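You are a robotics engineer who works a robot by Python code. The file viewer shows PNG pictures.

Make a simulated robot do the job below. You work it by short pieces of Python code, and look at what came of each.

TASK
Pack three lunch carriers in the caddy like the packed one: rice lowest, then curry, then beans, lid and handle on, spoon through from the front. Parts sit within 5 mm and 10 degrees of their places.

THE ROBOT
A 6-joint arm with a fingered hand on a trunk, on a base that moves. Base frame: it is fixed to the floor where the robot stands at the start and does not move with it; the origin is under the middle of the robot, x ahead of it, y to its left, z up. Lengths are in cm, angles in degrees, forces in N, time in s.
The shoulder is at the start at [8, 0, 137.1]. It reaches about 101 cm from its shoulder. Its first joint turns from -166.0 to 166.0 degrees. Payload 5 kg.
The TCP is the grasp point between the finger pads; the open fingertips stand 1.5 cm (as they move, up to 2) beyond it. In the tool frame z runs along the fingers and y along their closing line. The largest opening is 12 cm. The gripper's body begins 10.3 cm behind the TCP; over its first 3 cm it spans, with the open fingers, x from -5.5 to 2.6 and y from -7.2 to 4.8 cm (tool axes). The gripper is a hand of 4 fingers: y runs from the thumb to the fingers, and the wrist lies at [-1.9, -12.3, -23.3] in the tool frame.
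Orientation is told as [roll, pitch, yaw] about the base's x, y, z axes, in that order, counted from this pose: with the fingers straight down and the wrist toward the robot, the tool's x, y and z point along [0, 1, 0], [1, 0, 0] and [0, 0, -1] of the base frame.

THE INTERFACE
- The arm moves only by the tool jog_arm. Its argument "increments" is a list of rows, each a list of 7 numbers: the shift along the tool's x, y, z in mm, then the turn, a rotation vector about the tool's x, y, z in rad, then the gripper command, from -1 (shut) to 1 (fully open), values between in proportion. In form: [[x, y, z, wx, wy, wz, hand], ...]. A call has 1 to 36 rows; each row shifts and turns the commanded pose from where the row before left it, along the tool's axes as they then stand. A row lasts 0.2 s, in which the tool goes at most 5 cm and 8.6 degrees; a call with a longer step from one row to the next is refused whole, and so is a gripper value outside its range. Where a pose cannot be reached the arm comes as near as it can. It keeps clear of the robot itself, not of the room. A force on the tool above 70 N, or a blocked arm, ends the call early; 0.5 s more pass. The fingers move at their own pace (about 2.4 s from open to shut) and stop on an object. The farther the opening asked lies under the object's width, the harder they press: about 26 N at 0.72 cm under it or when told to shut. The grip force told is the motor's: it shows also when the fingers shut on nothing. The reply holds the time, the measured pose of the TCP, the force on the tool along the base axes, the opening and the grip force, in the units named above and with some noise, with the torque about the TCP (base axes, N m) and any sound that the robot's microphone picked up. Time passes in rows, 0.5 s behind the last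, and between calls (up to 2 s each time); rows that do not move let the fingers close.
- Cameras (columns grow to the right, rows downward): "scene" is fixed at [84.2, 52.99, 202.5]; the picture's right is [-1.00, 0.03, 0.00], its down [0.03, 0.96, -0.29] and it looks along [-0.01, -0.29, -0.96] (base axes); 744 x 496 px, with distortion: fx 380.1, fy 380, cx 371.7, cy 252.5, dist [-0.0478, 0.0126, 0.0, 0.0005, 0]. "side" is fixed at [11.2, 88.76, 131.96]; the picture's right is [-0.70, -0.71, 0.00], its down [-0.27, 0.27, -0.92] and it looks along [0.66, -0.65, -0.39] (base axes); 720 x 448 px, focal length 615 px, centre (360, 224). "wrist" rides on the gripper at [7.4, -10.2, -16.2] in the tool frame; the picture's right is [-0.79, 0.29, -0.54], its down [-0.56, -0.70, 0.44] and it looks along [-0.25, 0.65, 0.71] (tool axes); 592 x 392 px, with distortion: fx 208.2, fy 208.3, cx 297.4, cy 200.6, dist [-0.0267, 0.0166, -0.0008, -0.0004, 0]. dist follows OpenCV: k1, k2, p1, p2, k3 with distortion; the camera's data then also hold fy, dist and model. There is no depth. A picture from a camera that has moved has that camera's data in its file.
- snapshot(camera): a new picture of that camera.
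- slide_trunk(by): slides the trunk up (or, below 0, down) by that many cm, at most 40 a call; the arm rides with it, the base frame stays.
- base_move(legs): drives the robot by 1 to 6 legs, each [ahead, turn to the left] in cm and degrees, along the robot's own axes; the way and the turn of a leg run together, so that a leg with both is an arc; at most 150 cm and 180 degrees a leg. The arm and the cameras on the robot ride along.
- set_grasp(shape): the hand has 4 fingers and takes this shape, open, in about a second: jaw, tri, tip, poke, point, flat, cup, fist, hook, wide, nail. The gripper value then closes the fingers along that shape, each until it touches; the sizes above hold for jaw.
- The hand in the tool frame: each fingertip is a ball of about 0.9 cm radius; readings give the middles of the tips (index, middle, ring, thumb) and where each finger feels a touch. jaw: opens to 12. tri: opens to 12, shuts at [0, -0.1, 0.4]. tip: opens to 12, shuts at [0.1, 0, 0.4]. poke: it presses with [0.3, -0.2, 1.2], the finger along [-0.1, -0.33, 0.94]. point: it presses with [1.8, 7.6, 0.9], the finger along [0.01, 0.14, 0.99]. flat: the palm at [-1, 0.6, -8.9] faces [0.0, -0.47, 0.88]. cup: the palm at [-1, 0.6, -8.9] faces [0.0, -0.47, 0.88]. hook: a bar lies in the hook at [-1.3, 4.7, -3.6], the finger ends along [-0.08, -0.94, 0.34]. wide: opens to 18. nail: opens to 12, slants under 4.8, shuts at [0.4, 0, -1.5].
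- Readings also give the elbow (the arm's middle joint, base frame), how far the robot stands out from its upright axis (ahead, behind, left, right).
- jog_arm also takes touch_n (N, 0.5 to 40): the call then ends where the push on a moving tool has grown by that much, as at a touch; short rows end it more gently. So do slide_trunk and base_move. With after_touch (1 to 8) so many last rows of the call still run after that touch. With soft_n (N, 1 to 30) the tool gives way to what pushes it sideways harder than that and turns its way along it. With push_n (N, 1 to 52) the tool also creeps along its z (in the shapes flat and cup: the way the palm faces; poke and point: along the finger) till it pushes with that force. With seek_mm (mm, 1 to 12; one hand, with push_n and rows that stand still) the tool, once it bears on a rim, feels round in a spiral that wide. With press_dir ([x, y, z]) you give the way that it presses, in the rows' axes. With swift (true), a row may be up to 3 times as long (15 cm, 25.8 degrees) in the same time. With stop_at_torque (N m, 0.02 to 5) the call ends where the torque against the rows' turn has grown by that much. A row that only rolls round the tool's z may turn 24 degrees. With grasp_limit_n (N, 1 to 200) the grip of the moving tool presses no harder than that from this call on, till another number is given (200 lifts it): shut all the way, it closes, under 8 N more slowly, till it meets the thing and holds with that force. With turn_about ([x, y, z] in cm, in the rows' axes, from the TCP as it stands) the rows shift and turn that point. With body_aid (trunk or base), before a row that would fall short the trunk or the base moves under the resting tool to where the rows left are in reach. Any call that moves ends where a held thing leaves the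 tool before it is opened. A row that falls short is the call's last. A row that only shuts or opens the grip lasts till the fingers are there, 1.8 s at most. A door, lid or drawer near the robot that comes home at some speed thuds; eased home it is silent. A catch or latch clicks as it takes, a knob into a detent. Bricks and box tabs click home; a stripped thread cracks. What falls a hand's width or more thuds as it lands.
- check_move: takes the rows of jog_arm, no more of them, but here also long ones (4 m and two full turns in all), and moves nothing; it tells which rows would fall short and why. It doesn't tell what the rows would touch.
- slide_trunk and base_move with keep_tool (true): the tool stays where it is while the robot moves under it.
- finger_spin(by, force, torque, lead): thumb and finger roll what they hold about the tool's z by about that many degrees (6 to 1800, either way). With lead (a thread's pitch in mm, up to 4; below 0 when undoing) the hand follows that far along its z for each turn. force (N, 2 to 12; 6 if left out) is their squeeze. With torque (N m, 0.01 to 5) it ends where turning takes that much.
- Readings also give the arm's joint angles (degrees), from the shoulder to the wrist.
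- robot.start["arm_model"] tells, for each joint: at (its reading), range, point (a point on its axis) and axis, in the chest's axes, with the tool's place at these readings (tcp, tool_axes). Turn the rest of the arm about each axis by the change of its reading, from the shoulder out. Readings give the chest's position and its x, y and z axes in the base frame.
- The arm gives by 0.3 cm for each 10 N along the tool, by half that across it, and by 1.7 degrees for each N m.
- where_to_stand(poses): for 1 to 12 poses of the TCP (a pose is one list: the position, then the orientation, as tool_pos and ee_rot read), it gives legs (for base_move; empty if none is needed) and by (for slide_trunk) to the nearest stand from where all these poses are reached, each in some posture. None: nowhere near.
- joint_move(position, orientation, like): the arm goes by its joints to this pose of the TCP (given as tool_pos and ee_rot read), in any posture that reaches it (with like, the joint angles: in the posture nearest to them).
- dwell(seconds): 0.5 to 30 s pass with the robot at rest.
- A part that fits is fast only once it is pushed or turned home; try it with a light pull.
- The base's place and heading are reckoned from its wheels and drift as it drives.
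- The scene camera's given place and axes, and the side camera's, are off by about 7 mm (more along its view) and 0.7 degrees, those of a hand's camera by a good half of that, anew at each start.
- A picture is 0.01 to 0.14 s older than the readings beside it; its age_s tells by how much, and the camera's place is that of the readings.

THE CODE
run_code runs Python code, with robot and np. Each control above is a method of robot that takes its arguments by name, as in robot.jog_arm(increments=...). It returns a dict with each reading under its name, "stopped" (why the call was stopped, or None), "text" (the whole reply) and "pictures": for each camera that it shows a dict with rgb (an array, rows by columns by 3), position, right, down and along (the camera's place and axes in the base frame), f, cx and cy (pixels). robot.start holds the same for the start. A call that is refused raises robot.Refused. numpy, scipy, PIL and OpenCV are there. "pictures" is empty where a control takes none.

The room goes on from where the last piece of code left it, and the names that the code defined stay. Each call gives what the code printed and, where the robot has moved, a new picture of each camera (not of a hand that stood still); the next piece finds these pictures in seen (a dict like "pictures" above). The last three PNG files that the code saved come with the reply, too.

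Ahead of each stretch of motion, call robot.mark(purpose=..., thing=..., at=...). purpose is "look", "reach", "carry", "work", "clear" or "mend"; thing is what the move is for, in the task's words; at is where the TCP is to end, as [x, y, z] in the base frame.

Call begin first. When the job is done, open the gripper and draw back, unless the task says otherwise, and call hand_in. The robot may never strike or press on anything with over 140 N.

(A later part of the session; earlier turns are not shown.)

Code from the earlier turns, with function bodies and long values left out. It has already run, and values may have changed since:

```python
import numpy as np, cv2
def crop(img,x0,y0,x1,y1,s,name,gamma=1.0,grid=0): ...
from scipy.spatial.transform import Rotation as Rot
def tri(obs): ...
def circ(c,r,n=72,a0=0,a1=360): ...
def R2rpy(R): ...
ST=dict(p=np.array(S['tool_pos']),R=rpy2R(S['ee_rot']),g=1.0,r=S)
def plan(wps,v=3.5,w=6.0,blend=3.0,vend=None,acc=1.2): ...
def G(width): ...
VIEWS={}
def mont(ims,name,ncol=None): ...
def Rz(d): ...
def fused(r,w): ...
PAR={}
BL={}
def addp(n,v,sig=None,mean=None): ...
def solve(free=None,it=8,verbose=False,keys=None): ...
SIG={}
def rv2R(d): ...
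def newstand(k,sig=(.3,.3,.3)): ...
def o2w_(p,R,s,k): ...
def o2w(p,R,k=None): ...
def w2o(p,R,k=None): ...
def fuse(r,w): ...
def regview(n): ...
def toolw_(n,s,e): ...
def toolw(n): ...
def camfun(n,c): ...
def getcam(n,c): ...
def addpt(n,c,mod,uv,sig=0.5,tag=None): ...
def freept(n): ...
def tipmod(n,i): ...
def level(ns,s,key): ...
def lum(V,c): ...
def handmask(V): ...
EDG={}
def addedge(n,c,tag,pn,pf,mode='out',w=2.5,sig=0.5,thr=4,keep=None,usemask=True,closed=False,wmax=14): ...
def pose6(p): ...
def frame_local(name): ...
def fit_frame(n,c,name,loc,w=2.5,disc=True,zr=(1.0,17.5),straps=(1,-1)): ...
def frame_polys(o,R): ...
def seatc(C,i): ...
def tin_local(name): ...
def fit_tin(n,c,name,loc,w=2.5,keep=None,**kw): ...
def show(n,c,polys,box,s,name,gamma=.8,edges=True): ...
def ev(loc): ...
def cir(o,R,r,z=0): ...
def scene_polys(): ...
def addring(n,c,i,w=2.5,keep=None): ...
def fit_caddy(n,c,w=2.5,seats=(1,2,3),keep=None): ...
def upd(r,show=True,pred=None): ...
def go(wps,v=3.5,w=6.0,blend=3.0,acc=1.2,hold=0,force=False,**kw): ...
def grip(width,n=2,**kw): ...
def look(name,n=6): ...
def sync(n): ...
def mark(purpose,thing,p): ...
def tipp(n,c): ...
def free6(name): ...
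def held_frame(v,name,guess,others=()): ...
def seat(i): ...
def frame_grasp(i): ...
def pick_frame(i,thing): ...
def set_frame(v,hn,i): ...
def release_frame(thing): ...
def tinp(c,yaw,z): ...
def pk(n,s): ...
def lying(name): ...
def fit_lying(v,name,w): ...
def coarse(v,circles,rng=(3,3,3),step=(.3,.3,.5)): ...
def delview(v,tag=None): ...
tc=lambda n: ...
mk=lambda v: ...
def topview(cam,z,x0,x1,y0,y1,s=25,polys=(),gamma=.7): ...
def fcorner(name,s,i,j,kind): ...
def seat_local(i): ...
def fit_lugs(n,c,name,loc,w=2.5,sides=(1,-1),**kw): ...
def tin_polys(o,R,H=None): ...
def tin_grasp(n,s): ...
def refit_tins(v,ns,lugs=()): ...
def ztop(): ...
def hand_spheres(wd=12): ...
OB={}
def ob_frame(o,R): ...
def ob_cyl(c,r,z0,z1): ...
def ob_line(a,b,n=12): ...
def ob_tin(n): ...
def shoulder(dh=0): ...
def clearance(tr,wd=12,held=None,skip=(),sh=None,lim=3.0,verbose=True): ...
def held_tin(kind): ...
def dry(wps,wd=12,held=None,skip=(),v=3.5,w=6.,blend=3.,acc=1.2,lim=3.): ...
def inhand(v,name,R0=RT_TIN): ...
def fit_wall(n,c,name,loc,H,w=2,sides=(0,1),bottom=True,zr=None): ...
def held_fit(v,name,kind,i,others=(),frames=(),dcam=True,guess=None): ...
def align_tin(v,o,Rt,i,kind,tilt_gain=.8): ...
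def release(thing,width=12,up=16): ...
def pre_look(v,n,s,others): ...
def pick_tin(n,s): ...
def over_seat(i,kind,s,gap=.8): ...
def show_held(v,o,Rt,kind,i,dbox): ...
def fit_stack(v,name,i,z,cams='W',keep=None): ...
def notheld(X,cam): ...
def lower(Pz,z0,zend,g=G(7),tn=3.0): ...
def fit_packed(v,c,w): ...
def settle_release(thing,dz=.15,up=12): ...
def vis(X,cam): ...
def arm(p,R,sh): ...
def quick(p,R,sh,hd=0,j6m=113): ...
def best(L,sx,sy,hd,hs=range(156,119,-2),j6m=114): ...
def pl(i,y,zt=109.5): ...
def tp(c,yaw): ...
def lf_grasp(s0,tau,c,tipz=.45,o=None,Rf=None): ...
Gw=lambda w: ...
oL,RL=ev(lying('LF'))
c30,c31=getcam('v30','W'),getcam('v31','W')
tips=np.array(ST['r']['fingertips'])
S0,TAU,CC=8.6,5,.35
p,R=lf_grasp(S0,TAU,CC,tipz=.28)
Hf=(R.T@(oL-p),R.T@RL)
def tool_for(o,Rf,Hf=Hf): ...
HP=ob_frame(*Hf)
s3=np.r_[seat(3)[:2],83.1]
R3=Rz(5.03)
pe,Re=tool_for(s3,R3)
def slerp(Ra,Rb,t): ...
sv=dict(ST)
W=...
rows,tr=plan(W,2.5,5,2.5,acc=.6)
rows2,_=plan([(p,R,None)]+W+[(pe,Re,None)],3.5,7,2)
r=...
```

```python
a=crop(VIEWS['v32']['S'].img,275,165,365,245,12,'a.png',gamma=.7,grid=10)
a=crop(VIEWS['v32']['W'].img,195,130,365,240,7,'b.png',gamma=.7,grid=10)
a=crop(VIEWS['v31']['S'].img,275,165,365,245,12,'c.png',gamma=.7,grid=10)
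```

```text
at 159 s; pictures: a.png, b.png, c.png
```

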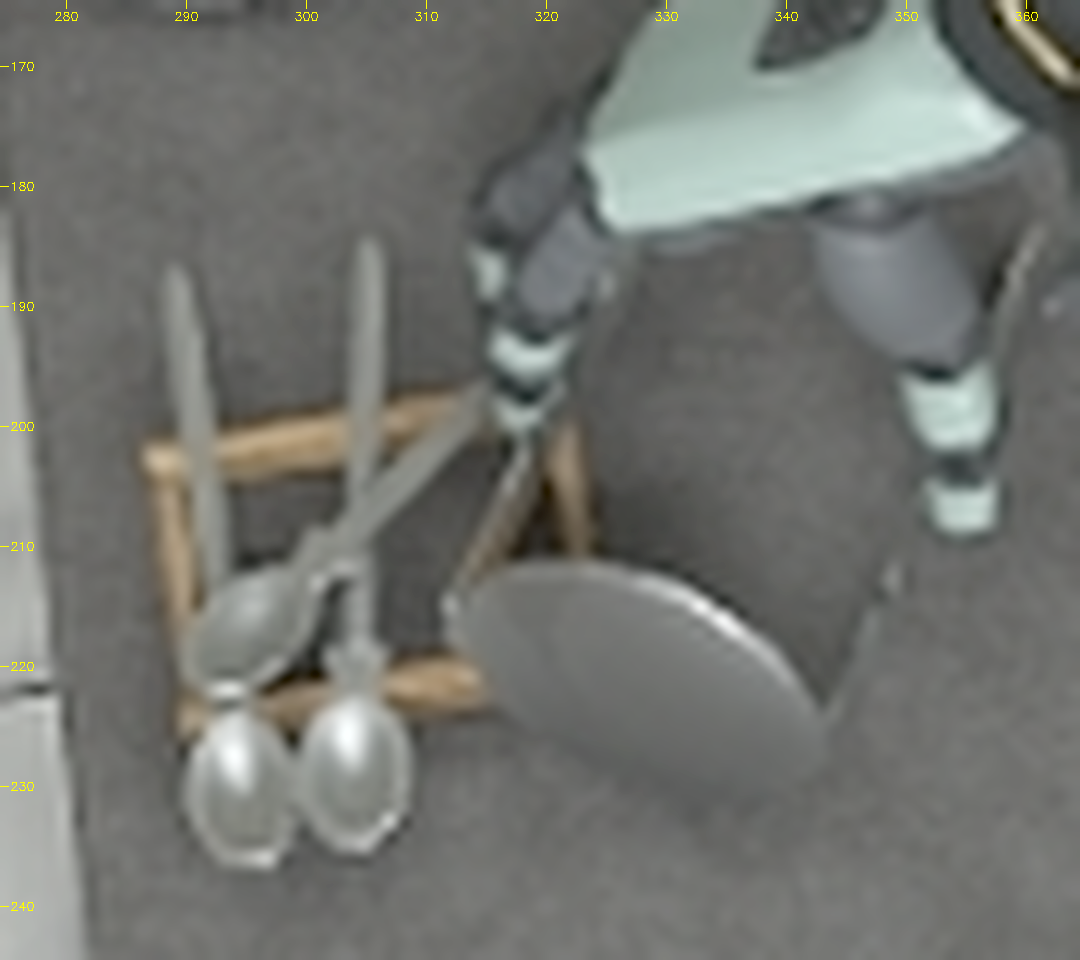

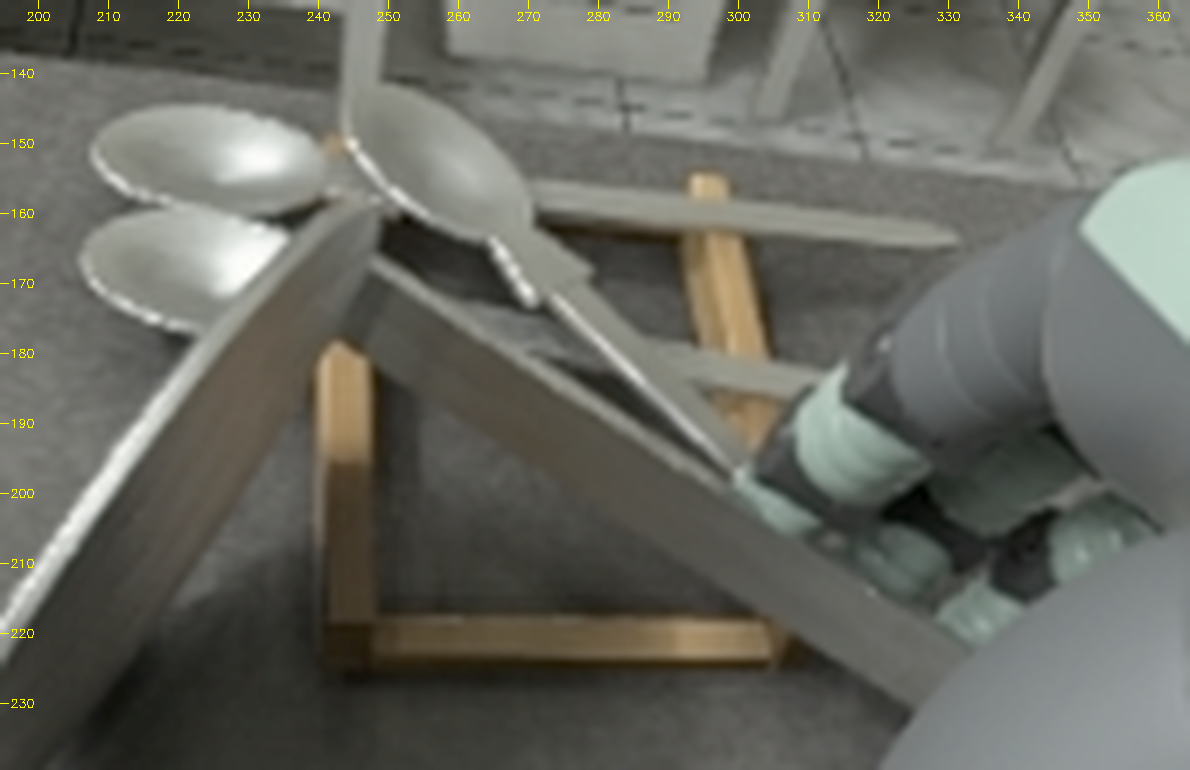

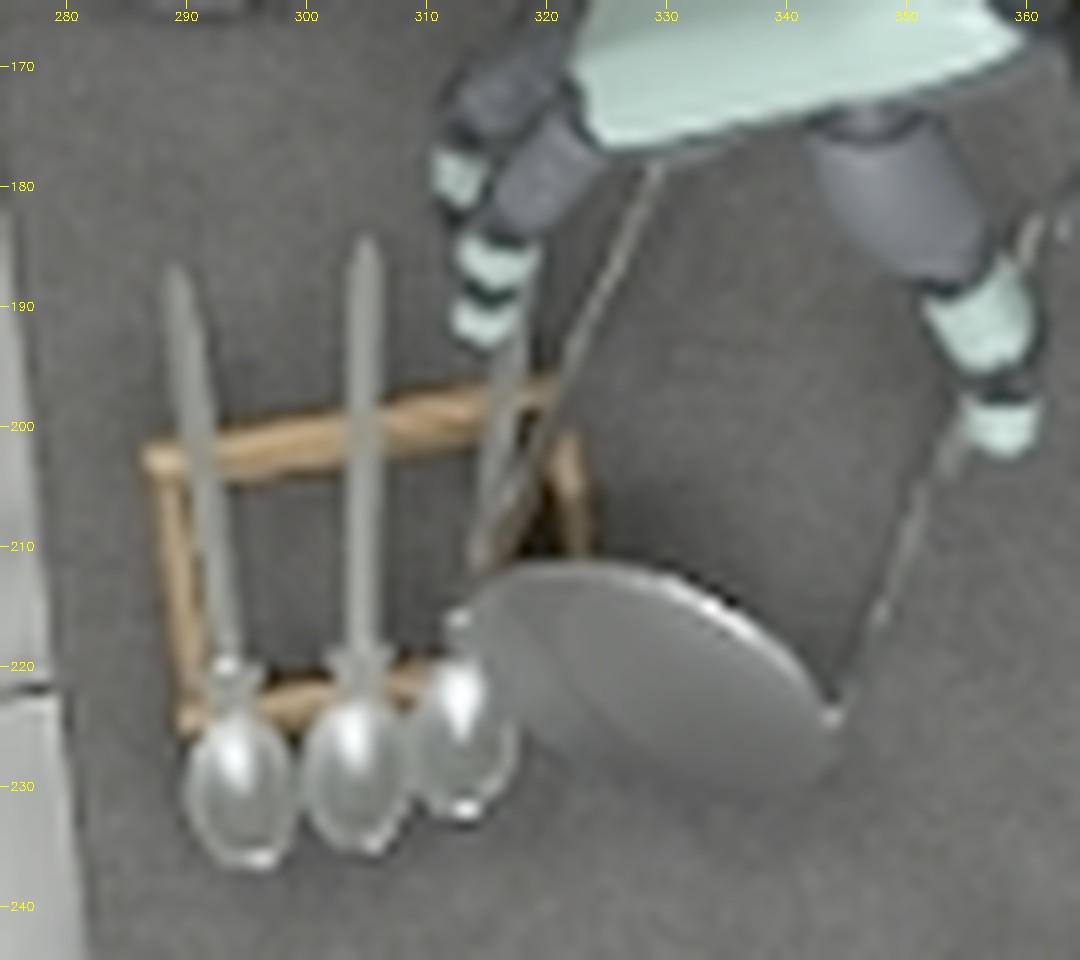

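```python
sync('v32'); p0=ST['p'].copy()
mark('mend','fallen carrier frame',pe)
r=go([(p0+[0,0,4.0],None,None)],v=.45,acc=.12,hold=2); print(r['fingertips'])
look('v33')
a=crop(VIEWS['v33']['S'].img,275,165,365,245,12,'a.png',gamma=.7,grid=10)
a=crop(VIEWS['v33']['W'].img,160,130,400,370,5,'b.png',gamma=.7,grid=10)
```

```text
t 162.3 stop None p [92.88 -0.15 89.62] rpy [ 18.23  -0.16 -18.52] F [0.1, -0.3, -2.1] M [-0.06, 0.0, -0.01] w 10.35 gf 20.6 q [93.3, -2.6, 0.0, 92.7, 19.7, -53.6, -2.5] h 155.82
    mean force: [-0.14, -0.1, -1.6] | touch: [[0.79, 5.44, 0.11], [-1.38, 5.42, 0.45], [-3.43, 5.42, 0.0], [0.03, -5.68, -0.44]]
[[0.8, 6.17, 0.44], [-1.4, 6.02, 0.45], [-3.58, 6.03, 0.01], [-0.06, -6.34, 0.29]]
at 162 s; pictures: scene, wrist, side, a.png, b.png
```

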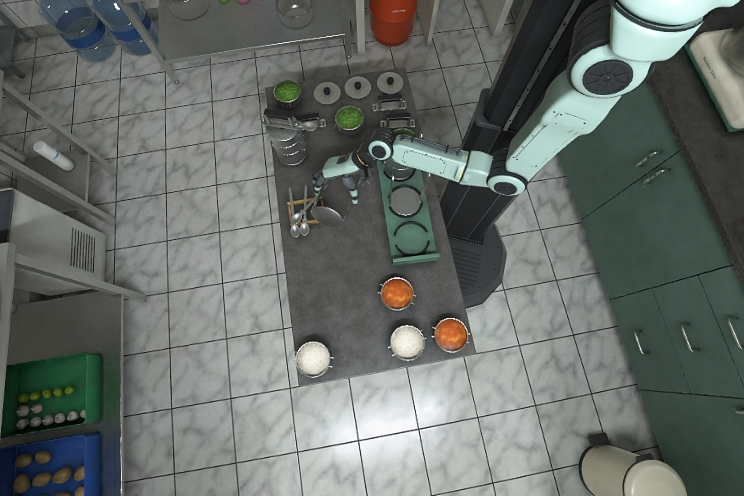

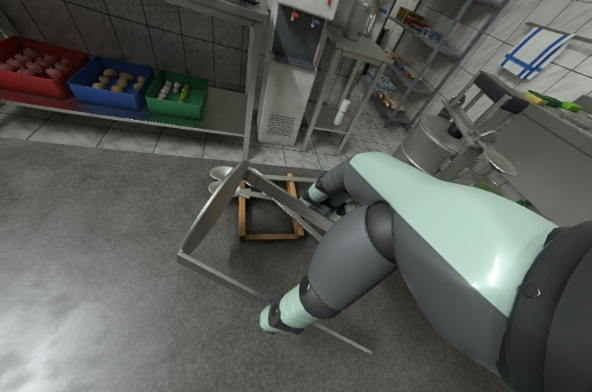

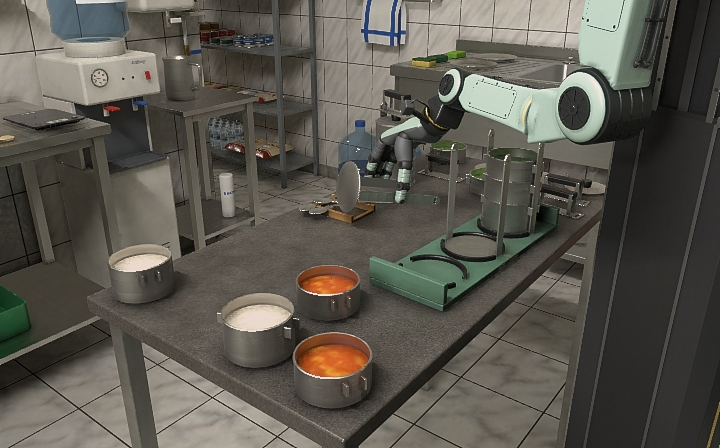

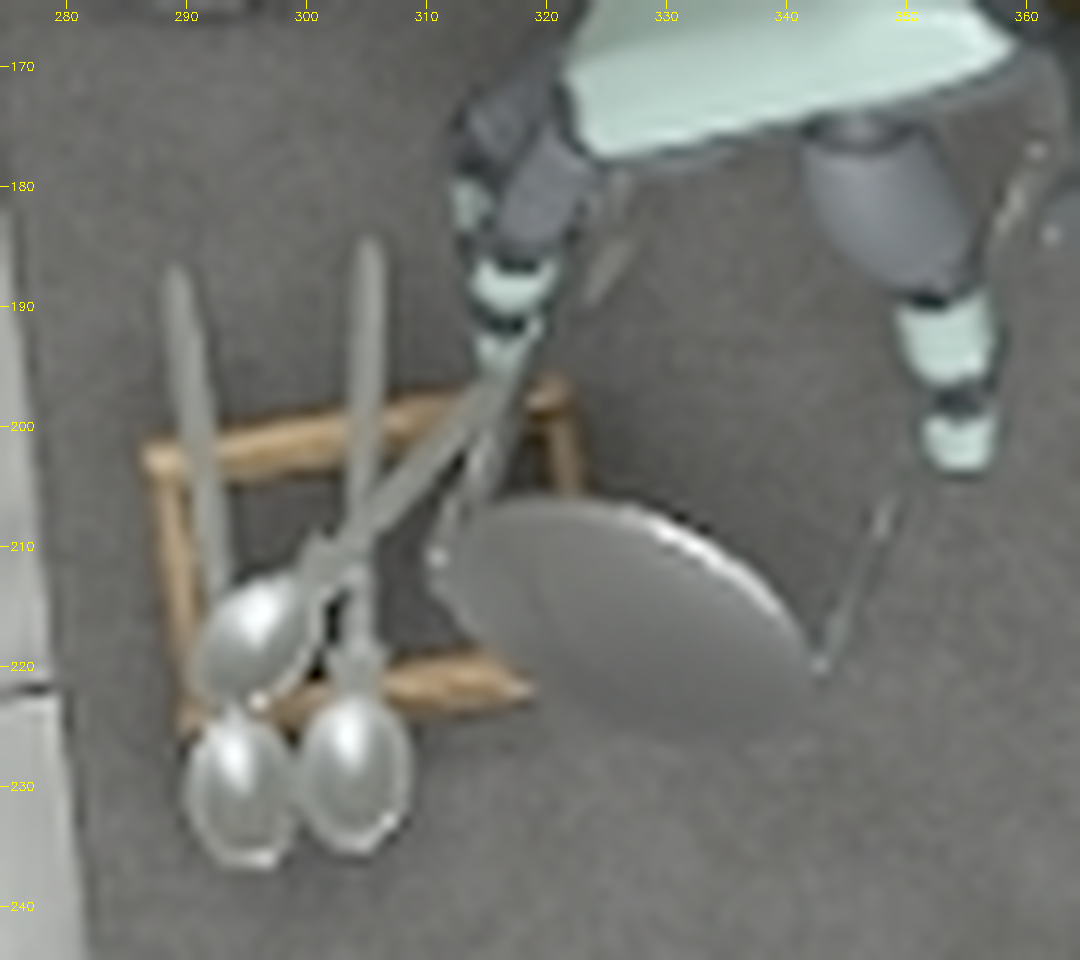

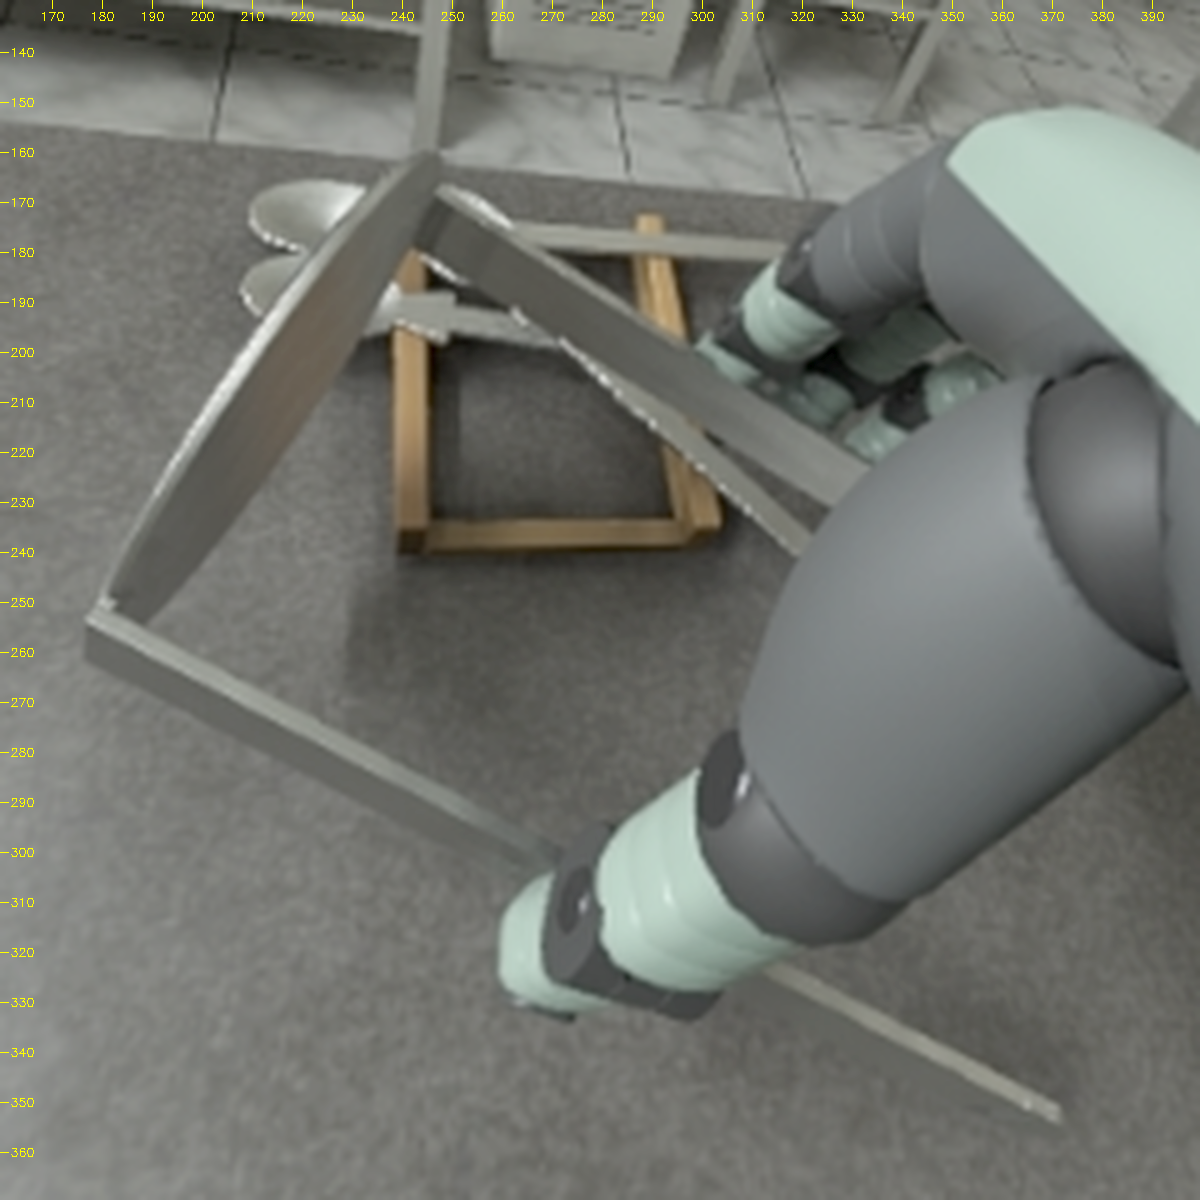

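```python
addp('hLF',np.r_[Hf[0],0,0,0],[.4,.4,.4,3,3,3])
def fit_hLF(v,w,cams='SDW',zr=(2,18)):
    ns,f=inhand(v,'hLF',Hf[1]); loc=(ns,f); k=len(ns)
    for c in cams:
        fit_frame(v,c,'hLF',loc,w if c=='W' else min(w,2.5),disc=False,zr=zr)
        a=np.radians(np.arange(0,360,7.5)); U=np.stack([np.cos(a),np.sin(a),0*a],1)
        def pf(s,e,h,D): o,R=f(s,e,h); return o+(U*D[0]+[0,0,.3])@R.T
        addedge(v,c,'hLFdisc',ns+['FD'],pf,'any',w if c=='W' else min(w,2.5),closed=True,thr=3)
for w in (5,3,1.5):
    fit_hLF('v33',w); solve(['hLF','n_v33'],it=4); print(PAR['hLF'],SIG['hLF'],PAR['n_v33'])
print(Hf[0])
o,Rf=ev(inhand('v33','hLF',Hf[1]))
show('v33','W',frame_polys(o,Rf),(160,130,400,370),5,'a.png',gamma=.7)
show('v33','D',frame_polys(o,Rf),(290,110,450,240),8,'b.png',gamma=.7);
```

```text
[ 8.61  0.08  1.39 -0.01 -0.36  0.8 ] [0.01 0.03 0.06 0.26 0.16 0.13] [ 0.07  0.04  0.01  0.02 -0.01  0.01]
[ 8.61  0.1   1.41  0.18 -0.31  0.91] [0.01 0.03 0.06 0.24 0.16 0.12] [ 0.07  0.03  0.03  0.02 -0.03  0.  ]
[ 8.61  0.1   1.41  0.29 -0.37  0.91] [0.01 0.03 0.05 0.22 0.15 0.12] [ 0.07  0.04  0.05  0.01 -0.02  0.01]
[ 8.54 -0.    1.38]
at 162 s; pictures: a.png, b.png
```

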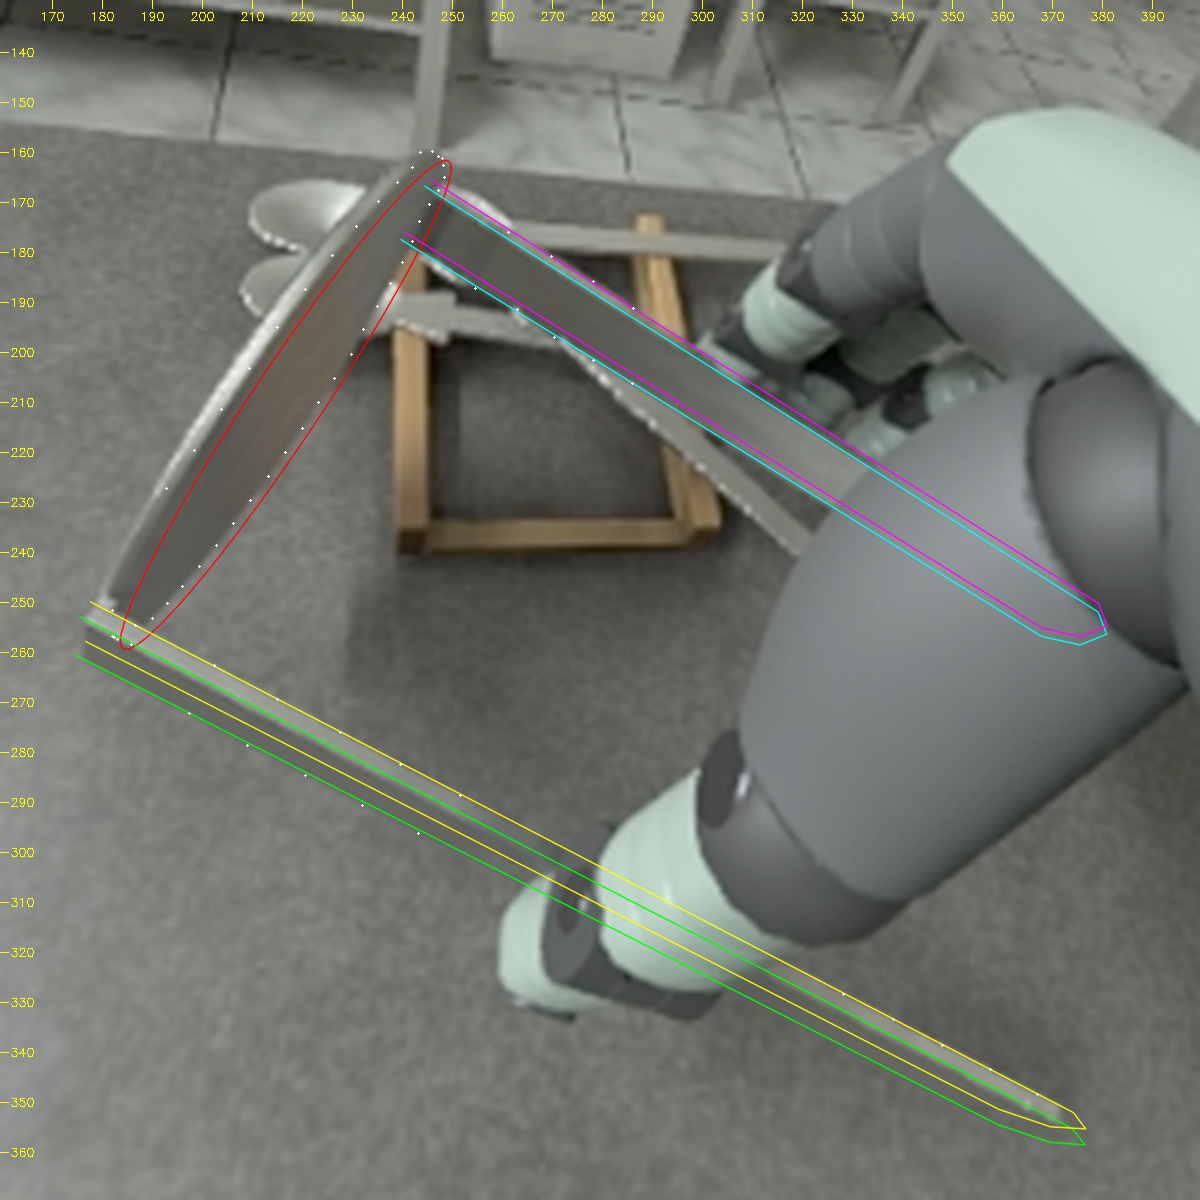

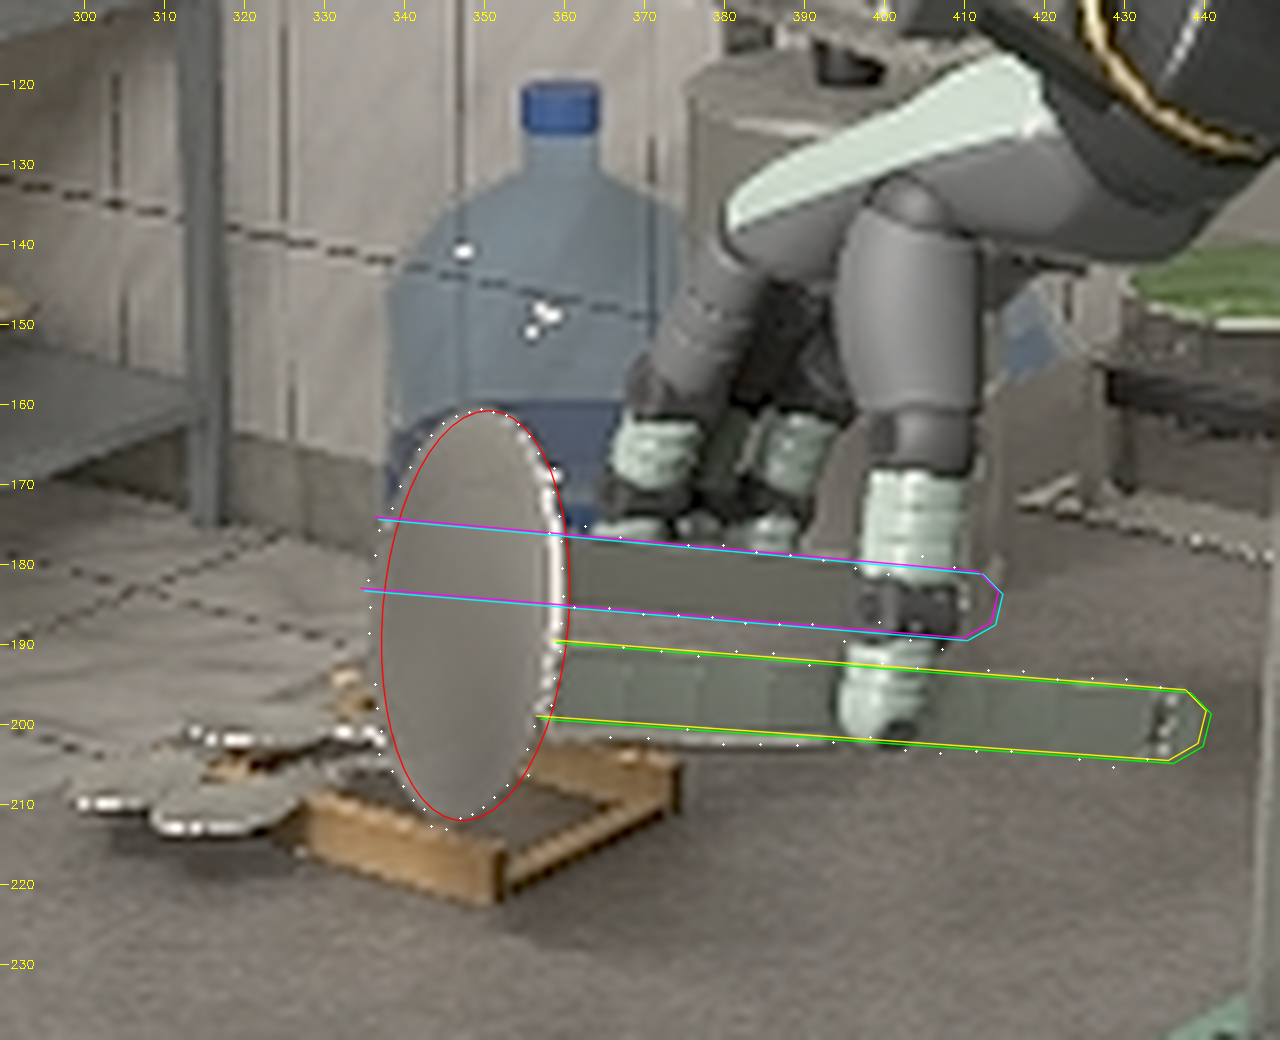

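```python
sync('v33'); h=PAR['hLF']; Hf2=(h[:3].copy(),rv2R(h[3:])@Hf[1]); HP=ob_frame(*Hf2)
pe,Re=tool_for(s3,R3,Hf2); p0,R0=ST['p'].copy(),ST['R'].copy(); print(pe,R2rpy(Re))
OB['spoons']=np.vstack([OB['spoons'],np.linspace([107,6,85.2],[96,-7,84.3],20)])
W=[(p0+[-1,2,3.5],slerp(R0,Re,.1),None),([87,11,97],slerp(R0,Re,.6),None),([80,15,97],slerp(R0,Re,.95),None),(pe+[0,0,3.6],Re,None),(pe+[0,0,2.2],Re,None)]
tr=dry(W,11,HP,('LF',),v=2.6,w=5,blend=2.5,acc=.6,lim=3)
```

```text
[68.87 13.97 91.8 ] [-84.62   0.88   5.41]
rows 30 j6 max 114 (row 27) reach max 64.8 al min -2 | {('held', 'spoons'): (2.7, 0), ('held', 'walls'): (1.7, 25)}
   every row is in reach
at 162 s; pictures: scene, wrist, side
```

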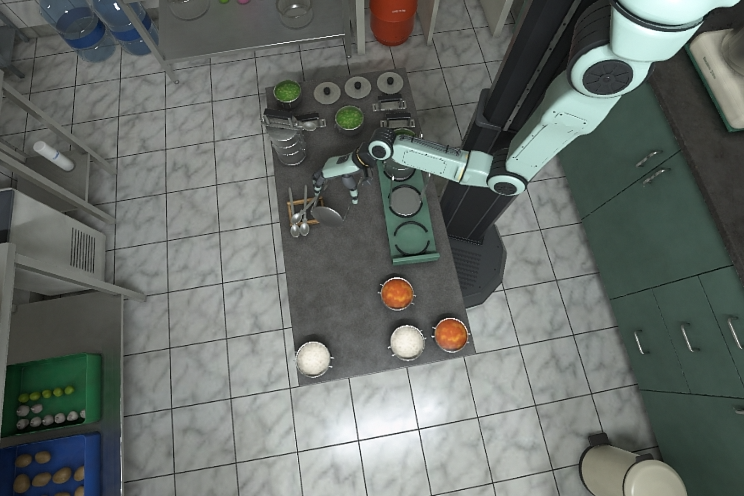

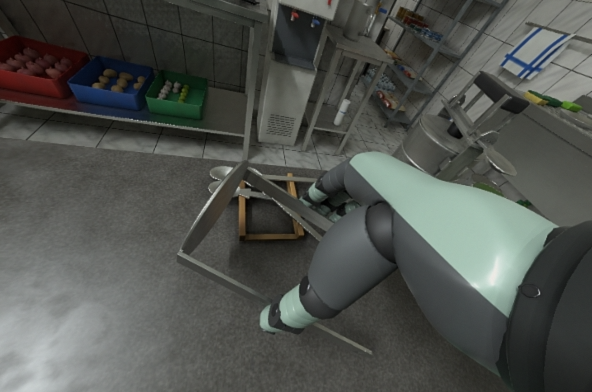

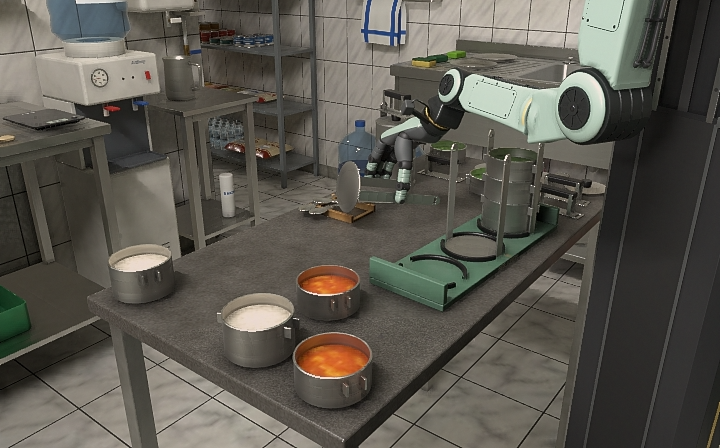

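```python
r=go(W,v=2.6,w=5,blend=2.5,acc=.6,hold=2); print(r['fingertips'])
look('v34')
for w in (4,2.5,1.5):
    fit_hLF('v34',w,zr=(2,18)); fit_frame('v34','W','G2',seat_local(2),2,disc=False); fit_frame('v34','D','G2',seat_local(2),2,disc=False); solve(['hLF','n_v34','st2'],it=3)
print(PAR['hLF'],SIG['hLF'],PAR['n_v34'],PAR['st2'])
o,Rf=ev(inhand('v34','hLF',Hf[1])); print(o,Rot.from_matrix(Rf).as_euler('xyz',degrees=True),seat(3))
GP=frame_polys(o,Rf)+frame_polys(*ev(seat_local(2)))+[circ(np.r_[seat(3)[:2],83.58],5.69,49,0,367.5)]
show('v34','W',GP,(120,100,440,392),4,'a.png',gamma=.7)
show('v34','D',GP,(360,130,520,320),6,'b.png',gamma=.7);
```

```text
t 168.8 stop None p [68.85 13.93 93.99] rpy [-84.41   0.76   5.35] F [-0.3, 0.0, -1.4] M [0.02, 0.0, 0.01] w 10.29 gf 20.1 q [2.4, -5.8, 0.0, 73.4, -73.6, -113.5, 30.1] h 155.82
    mean force: [-0.47, 0.3, -1.86] | touch: [[0.76, 5.32, 0.06], [-1.36, 5.41, 0.45], [-3.48, 5.33, -0.02], [-0.02, -5.64, -0.48]]
[[0.77, 6.03, 0.58], [-1.38, 5.94, 0.47], [-3.53, 5.93, 0.06], [0.04, -6.4, 0.34]]
[ 8.59  0.1   1.39  0.42 -0.4   1.32] [0.01 0.02 0.03 0.16 0.11 0.08] [-0.07  0.03  0.04  0.06 -0.07  0.02] [0.07 0.2  1.63]
[68.83 13.42 85.32] [ 0.47 -0.71  4.75] [68.88 13.37 83.58]
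at 169 s; pictures: scene, wrist, side, a.png, b.png
```

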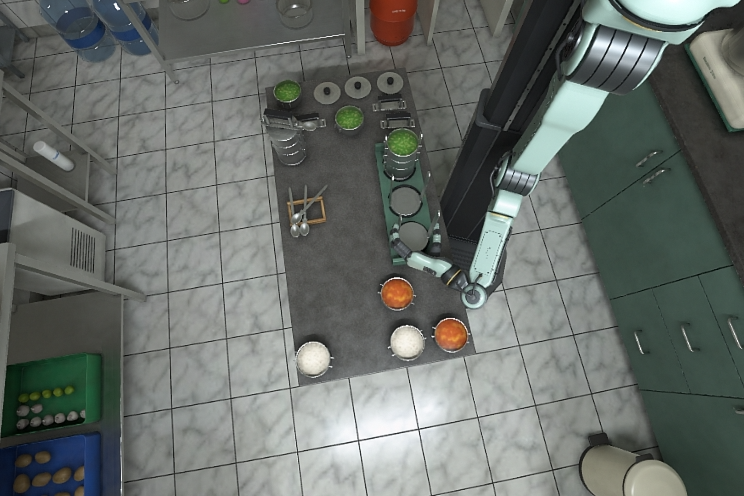

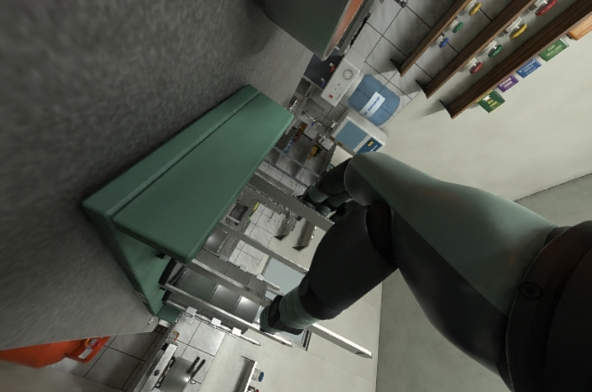

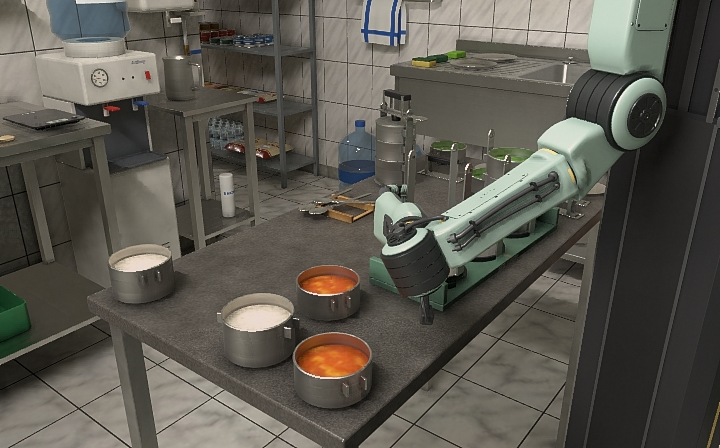

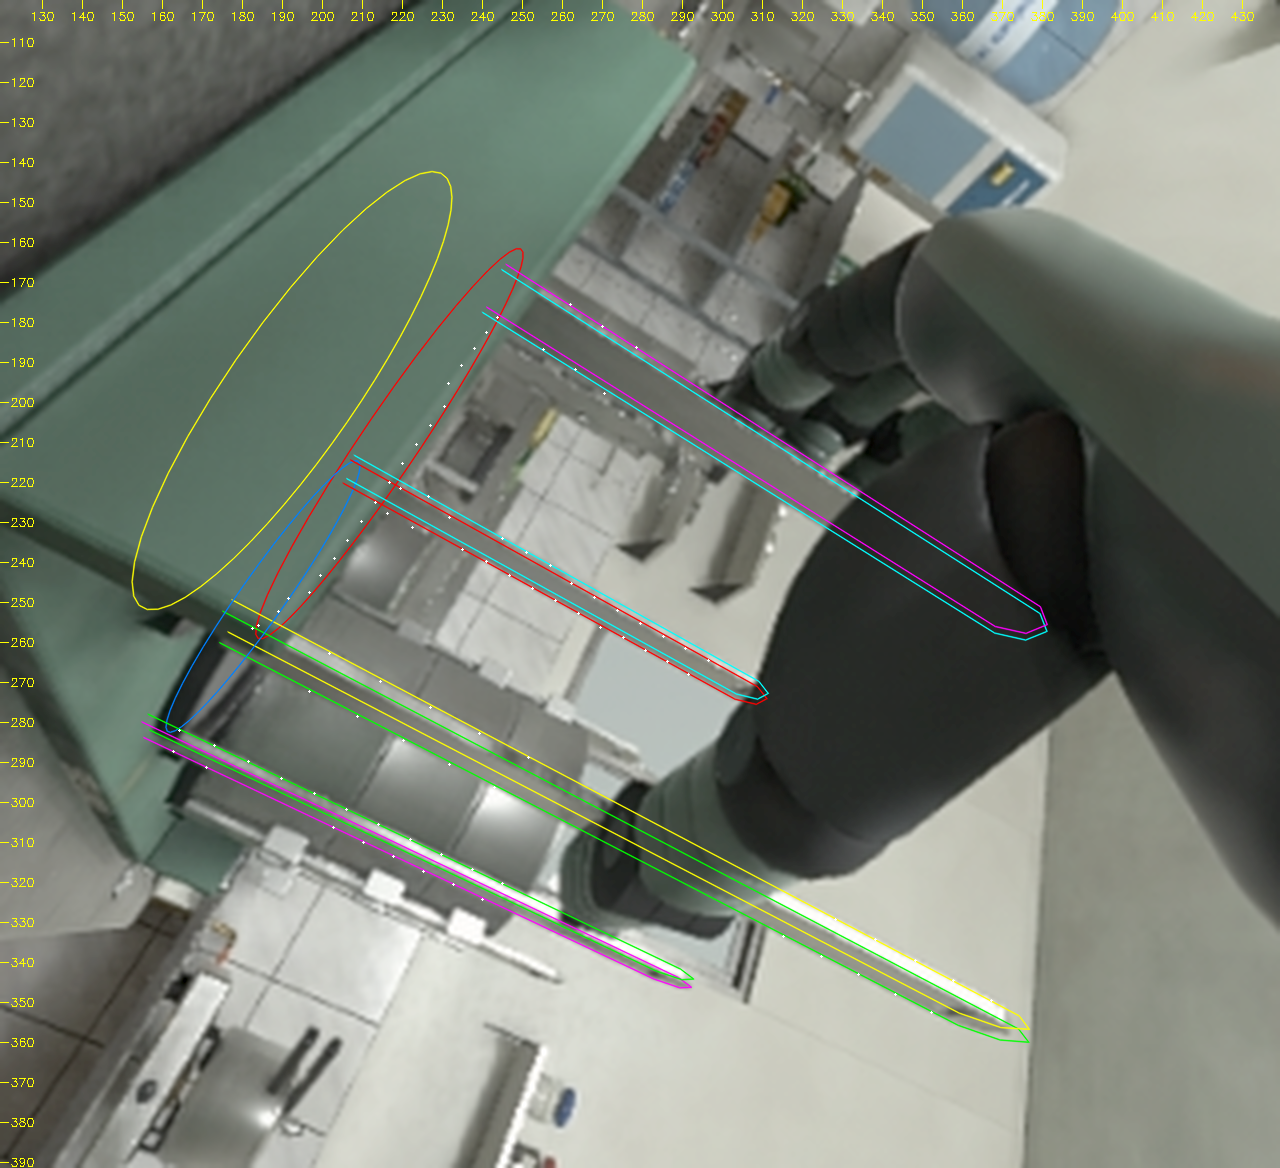

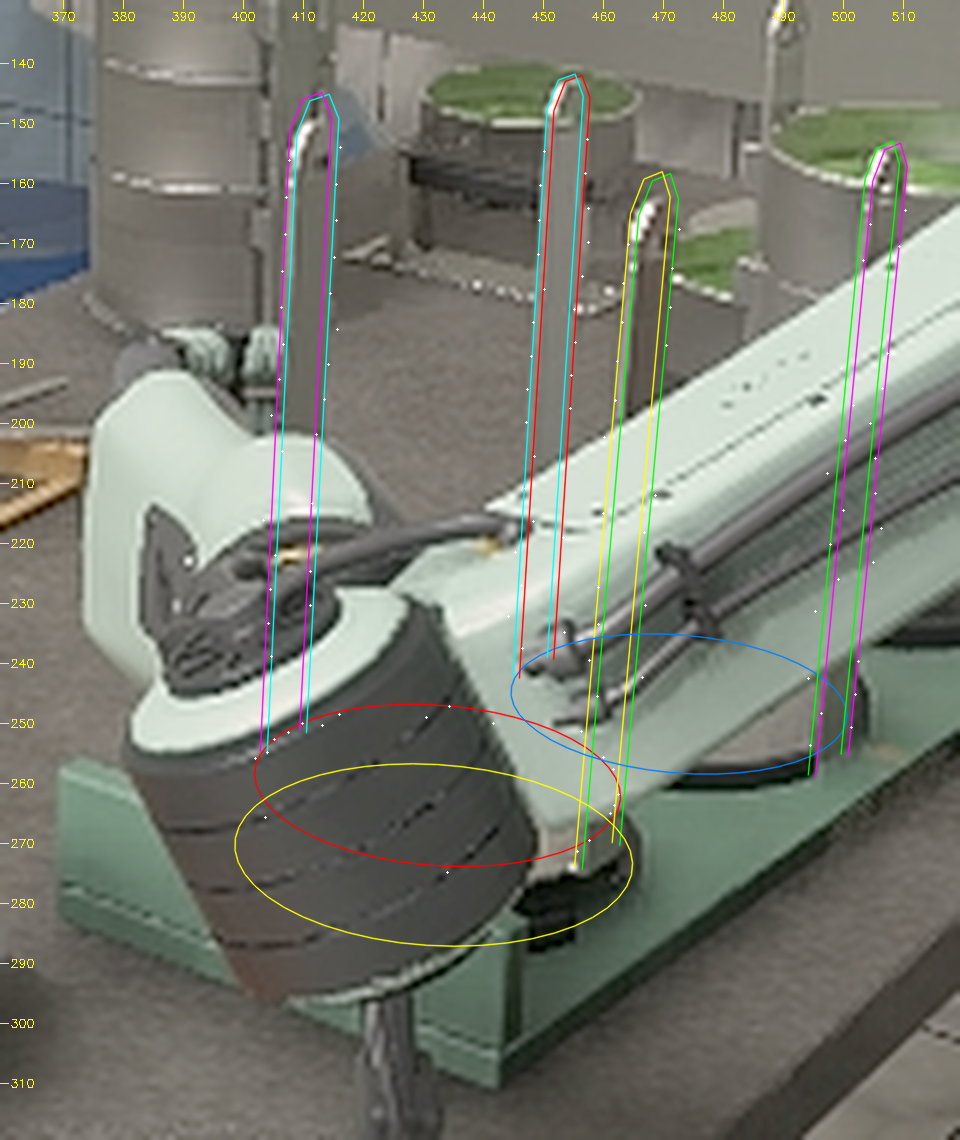

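```python
print([k for k in BL if 'v34' in k][:20])
for k in [k for k in BL if 'v34' in k and ('D' in k or 'G2' in k[-1] or 'disc' in k[-1])]: BL.pop(k); EDG.pop(k,None)
sync('v34'); p0,R0=ST['p'].copy(),ST['R'].copy(); e=Rot.from_matrix(Rf).as_euler('xyz',degrees=True)
dR=Rz(5.0-e[2])@rv2R([-.5*e[0],-.5*e[1],0]); R1=dR@R0; ob=o-[0,0,.45]
tgt=np.array([68.85,13.36])
P=lambda z:np.r_[tgt,z]+dR@(p0-ob)
r=go([(P(84.4),R1,None),(P(82.65),R1,None)],v=.3,blend=.3,touch_n=2.0)
print('bottom z',ob[2]+ST['p'][2]-p0[2]); print(r['fingertips'])
```

```text
[('edge', 'v34', 'S', 'hLFdisc'), ('edge', 'v34', 'D', 'hLFs10'), ('edge', 'v34', 'D', 'hLFs11'), ('edge', 'v34', 'D', 'hLFs-10'), ('edge', 'v34', 'D', 'hLFs-11'), ('edge', 'v34', 'D', 'hLFdisc'), ('edge', 'v34', 'W', 'hLFs10'), ('edge', 'v34', 'W', 'hLFs11'), ('edge', 'v34', 'W', 'hLFs-10'), ('edge', 'v34', 'W', 'hLFs-11'), ('edge', 'v34', 'W', 'hLFdisc'), ('edge', 'v34', 'W', 'G2s10'), ('edge', 'v34', 'W', 'G2s11'), ('edge', 'v34', 'W', 'G2s-10'), ('edge', 'v34', 'W', 'G2s-11'), ('edge', 'v34', 'D', 'G2s10'), ('edge', 'v34', 'D', 'G2s11'), ('edge', 'v34', 'D', 'G2s-10'), ('edge', 'v34', 'D', 'G2s-11')]
t 170.9 stop stopped in row 8: the force on the tool changed by as much as was asked; the commanded pose now lies on the row's line, as far along as the tool got p [68.84 13.84 92.31] rpy [-84.68   1.09   5.2 ] F [0.9, 0.4, -0.8] M [-0.01, -0.04, 0.03] w 10.26 gf 20.1 q [2.6, -4.3, 0.0, 68.4, -72.3, -112.5, 33.0] h 155.82
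    touch: [[0.77, 5.27, 0.14], [-1.27, 5.34, 0.5], [-3.52, 5.29, 0.0], [0.03, -5.71, -0.47]] | stopped in row 8: the force on the tool changed by as much as was asked; the commanded pose now lies on the row's line, as far along as the tool got
bottom z 83.17418053634319
[[0.77, 6.03, 0.58], [-1.38, 5.94, 0.47], [-3.53, 5.93, 0.06], [-0.11, -6.43, 0.36]]
at 171 s; pictures: scene, wrist, side
```

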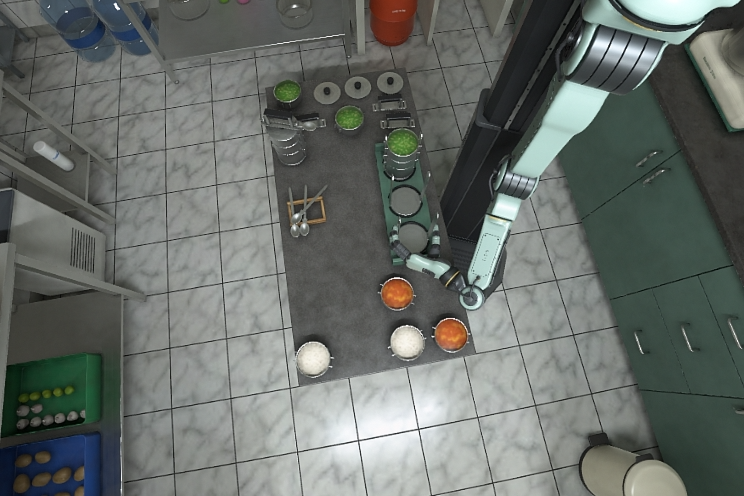

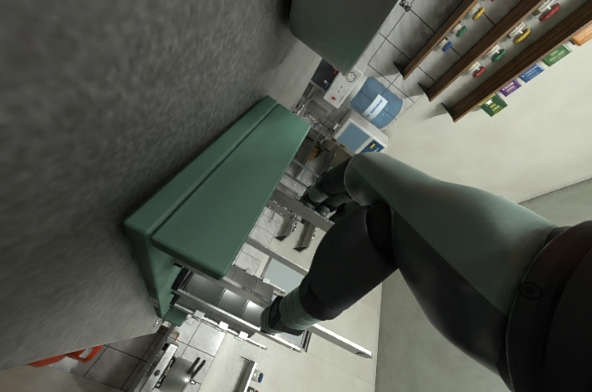

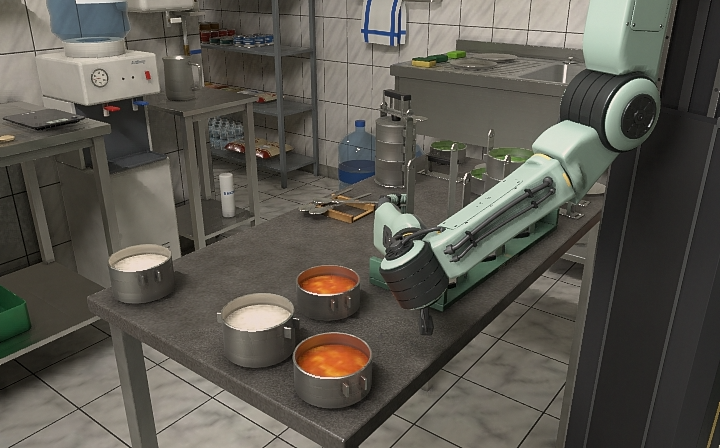

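```python
look('v35')
GP=frame_polys(np.r_[tgt,PAR['zs'][0]],Rz(5))+frame_polys(*ev(seat_local(2)))
a=show('v35','D',GP,(395,130,525,200),9,'b.png',gamma=.7)
a=show('v35','W',GP,(160,160,400,380),5,'a.png',gamma=.7)
a=show('v35','S',GP,(380,190,450,270),12,'c.png',gamma=.7)
```

```text
at 171 s; pictures: b.png, a.png, c.png
```

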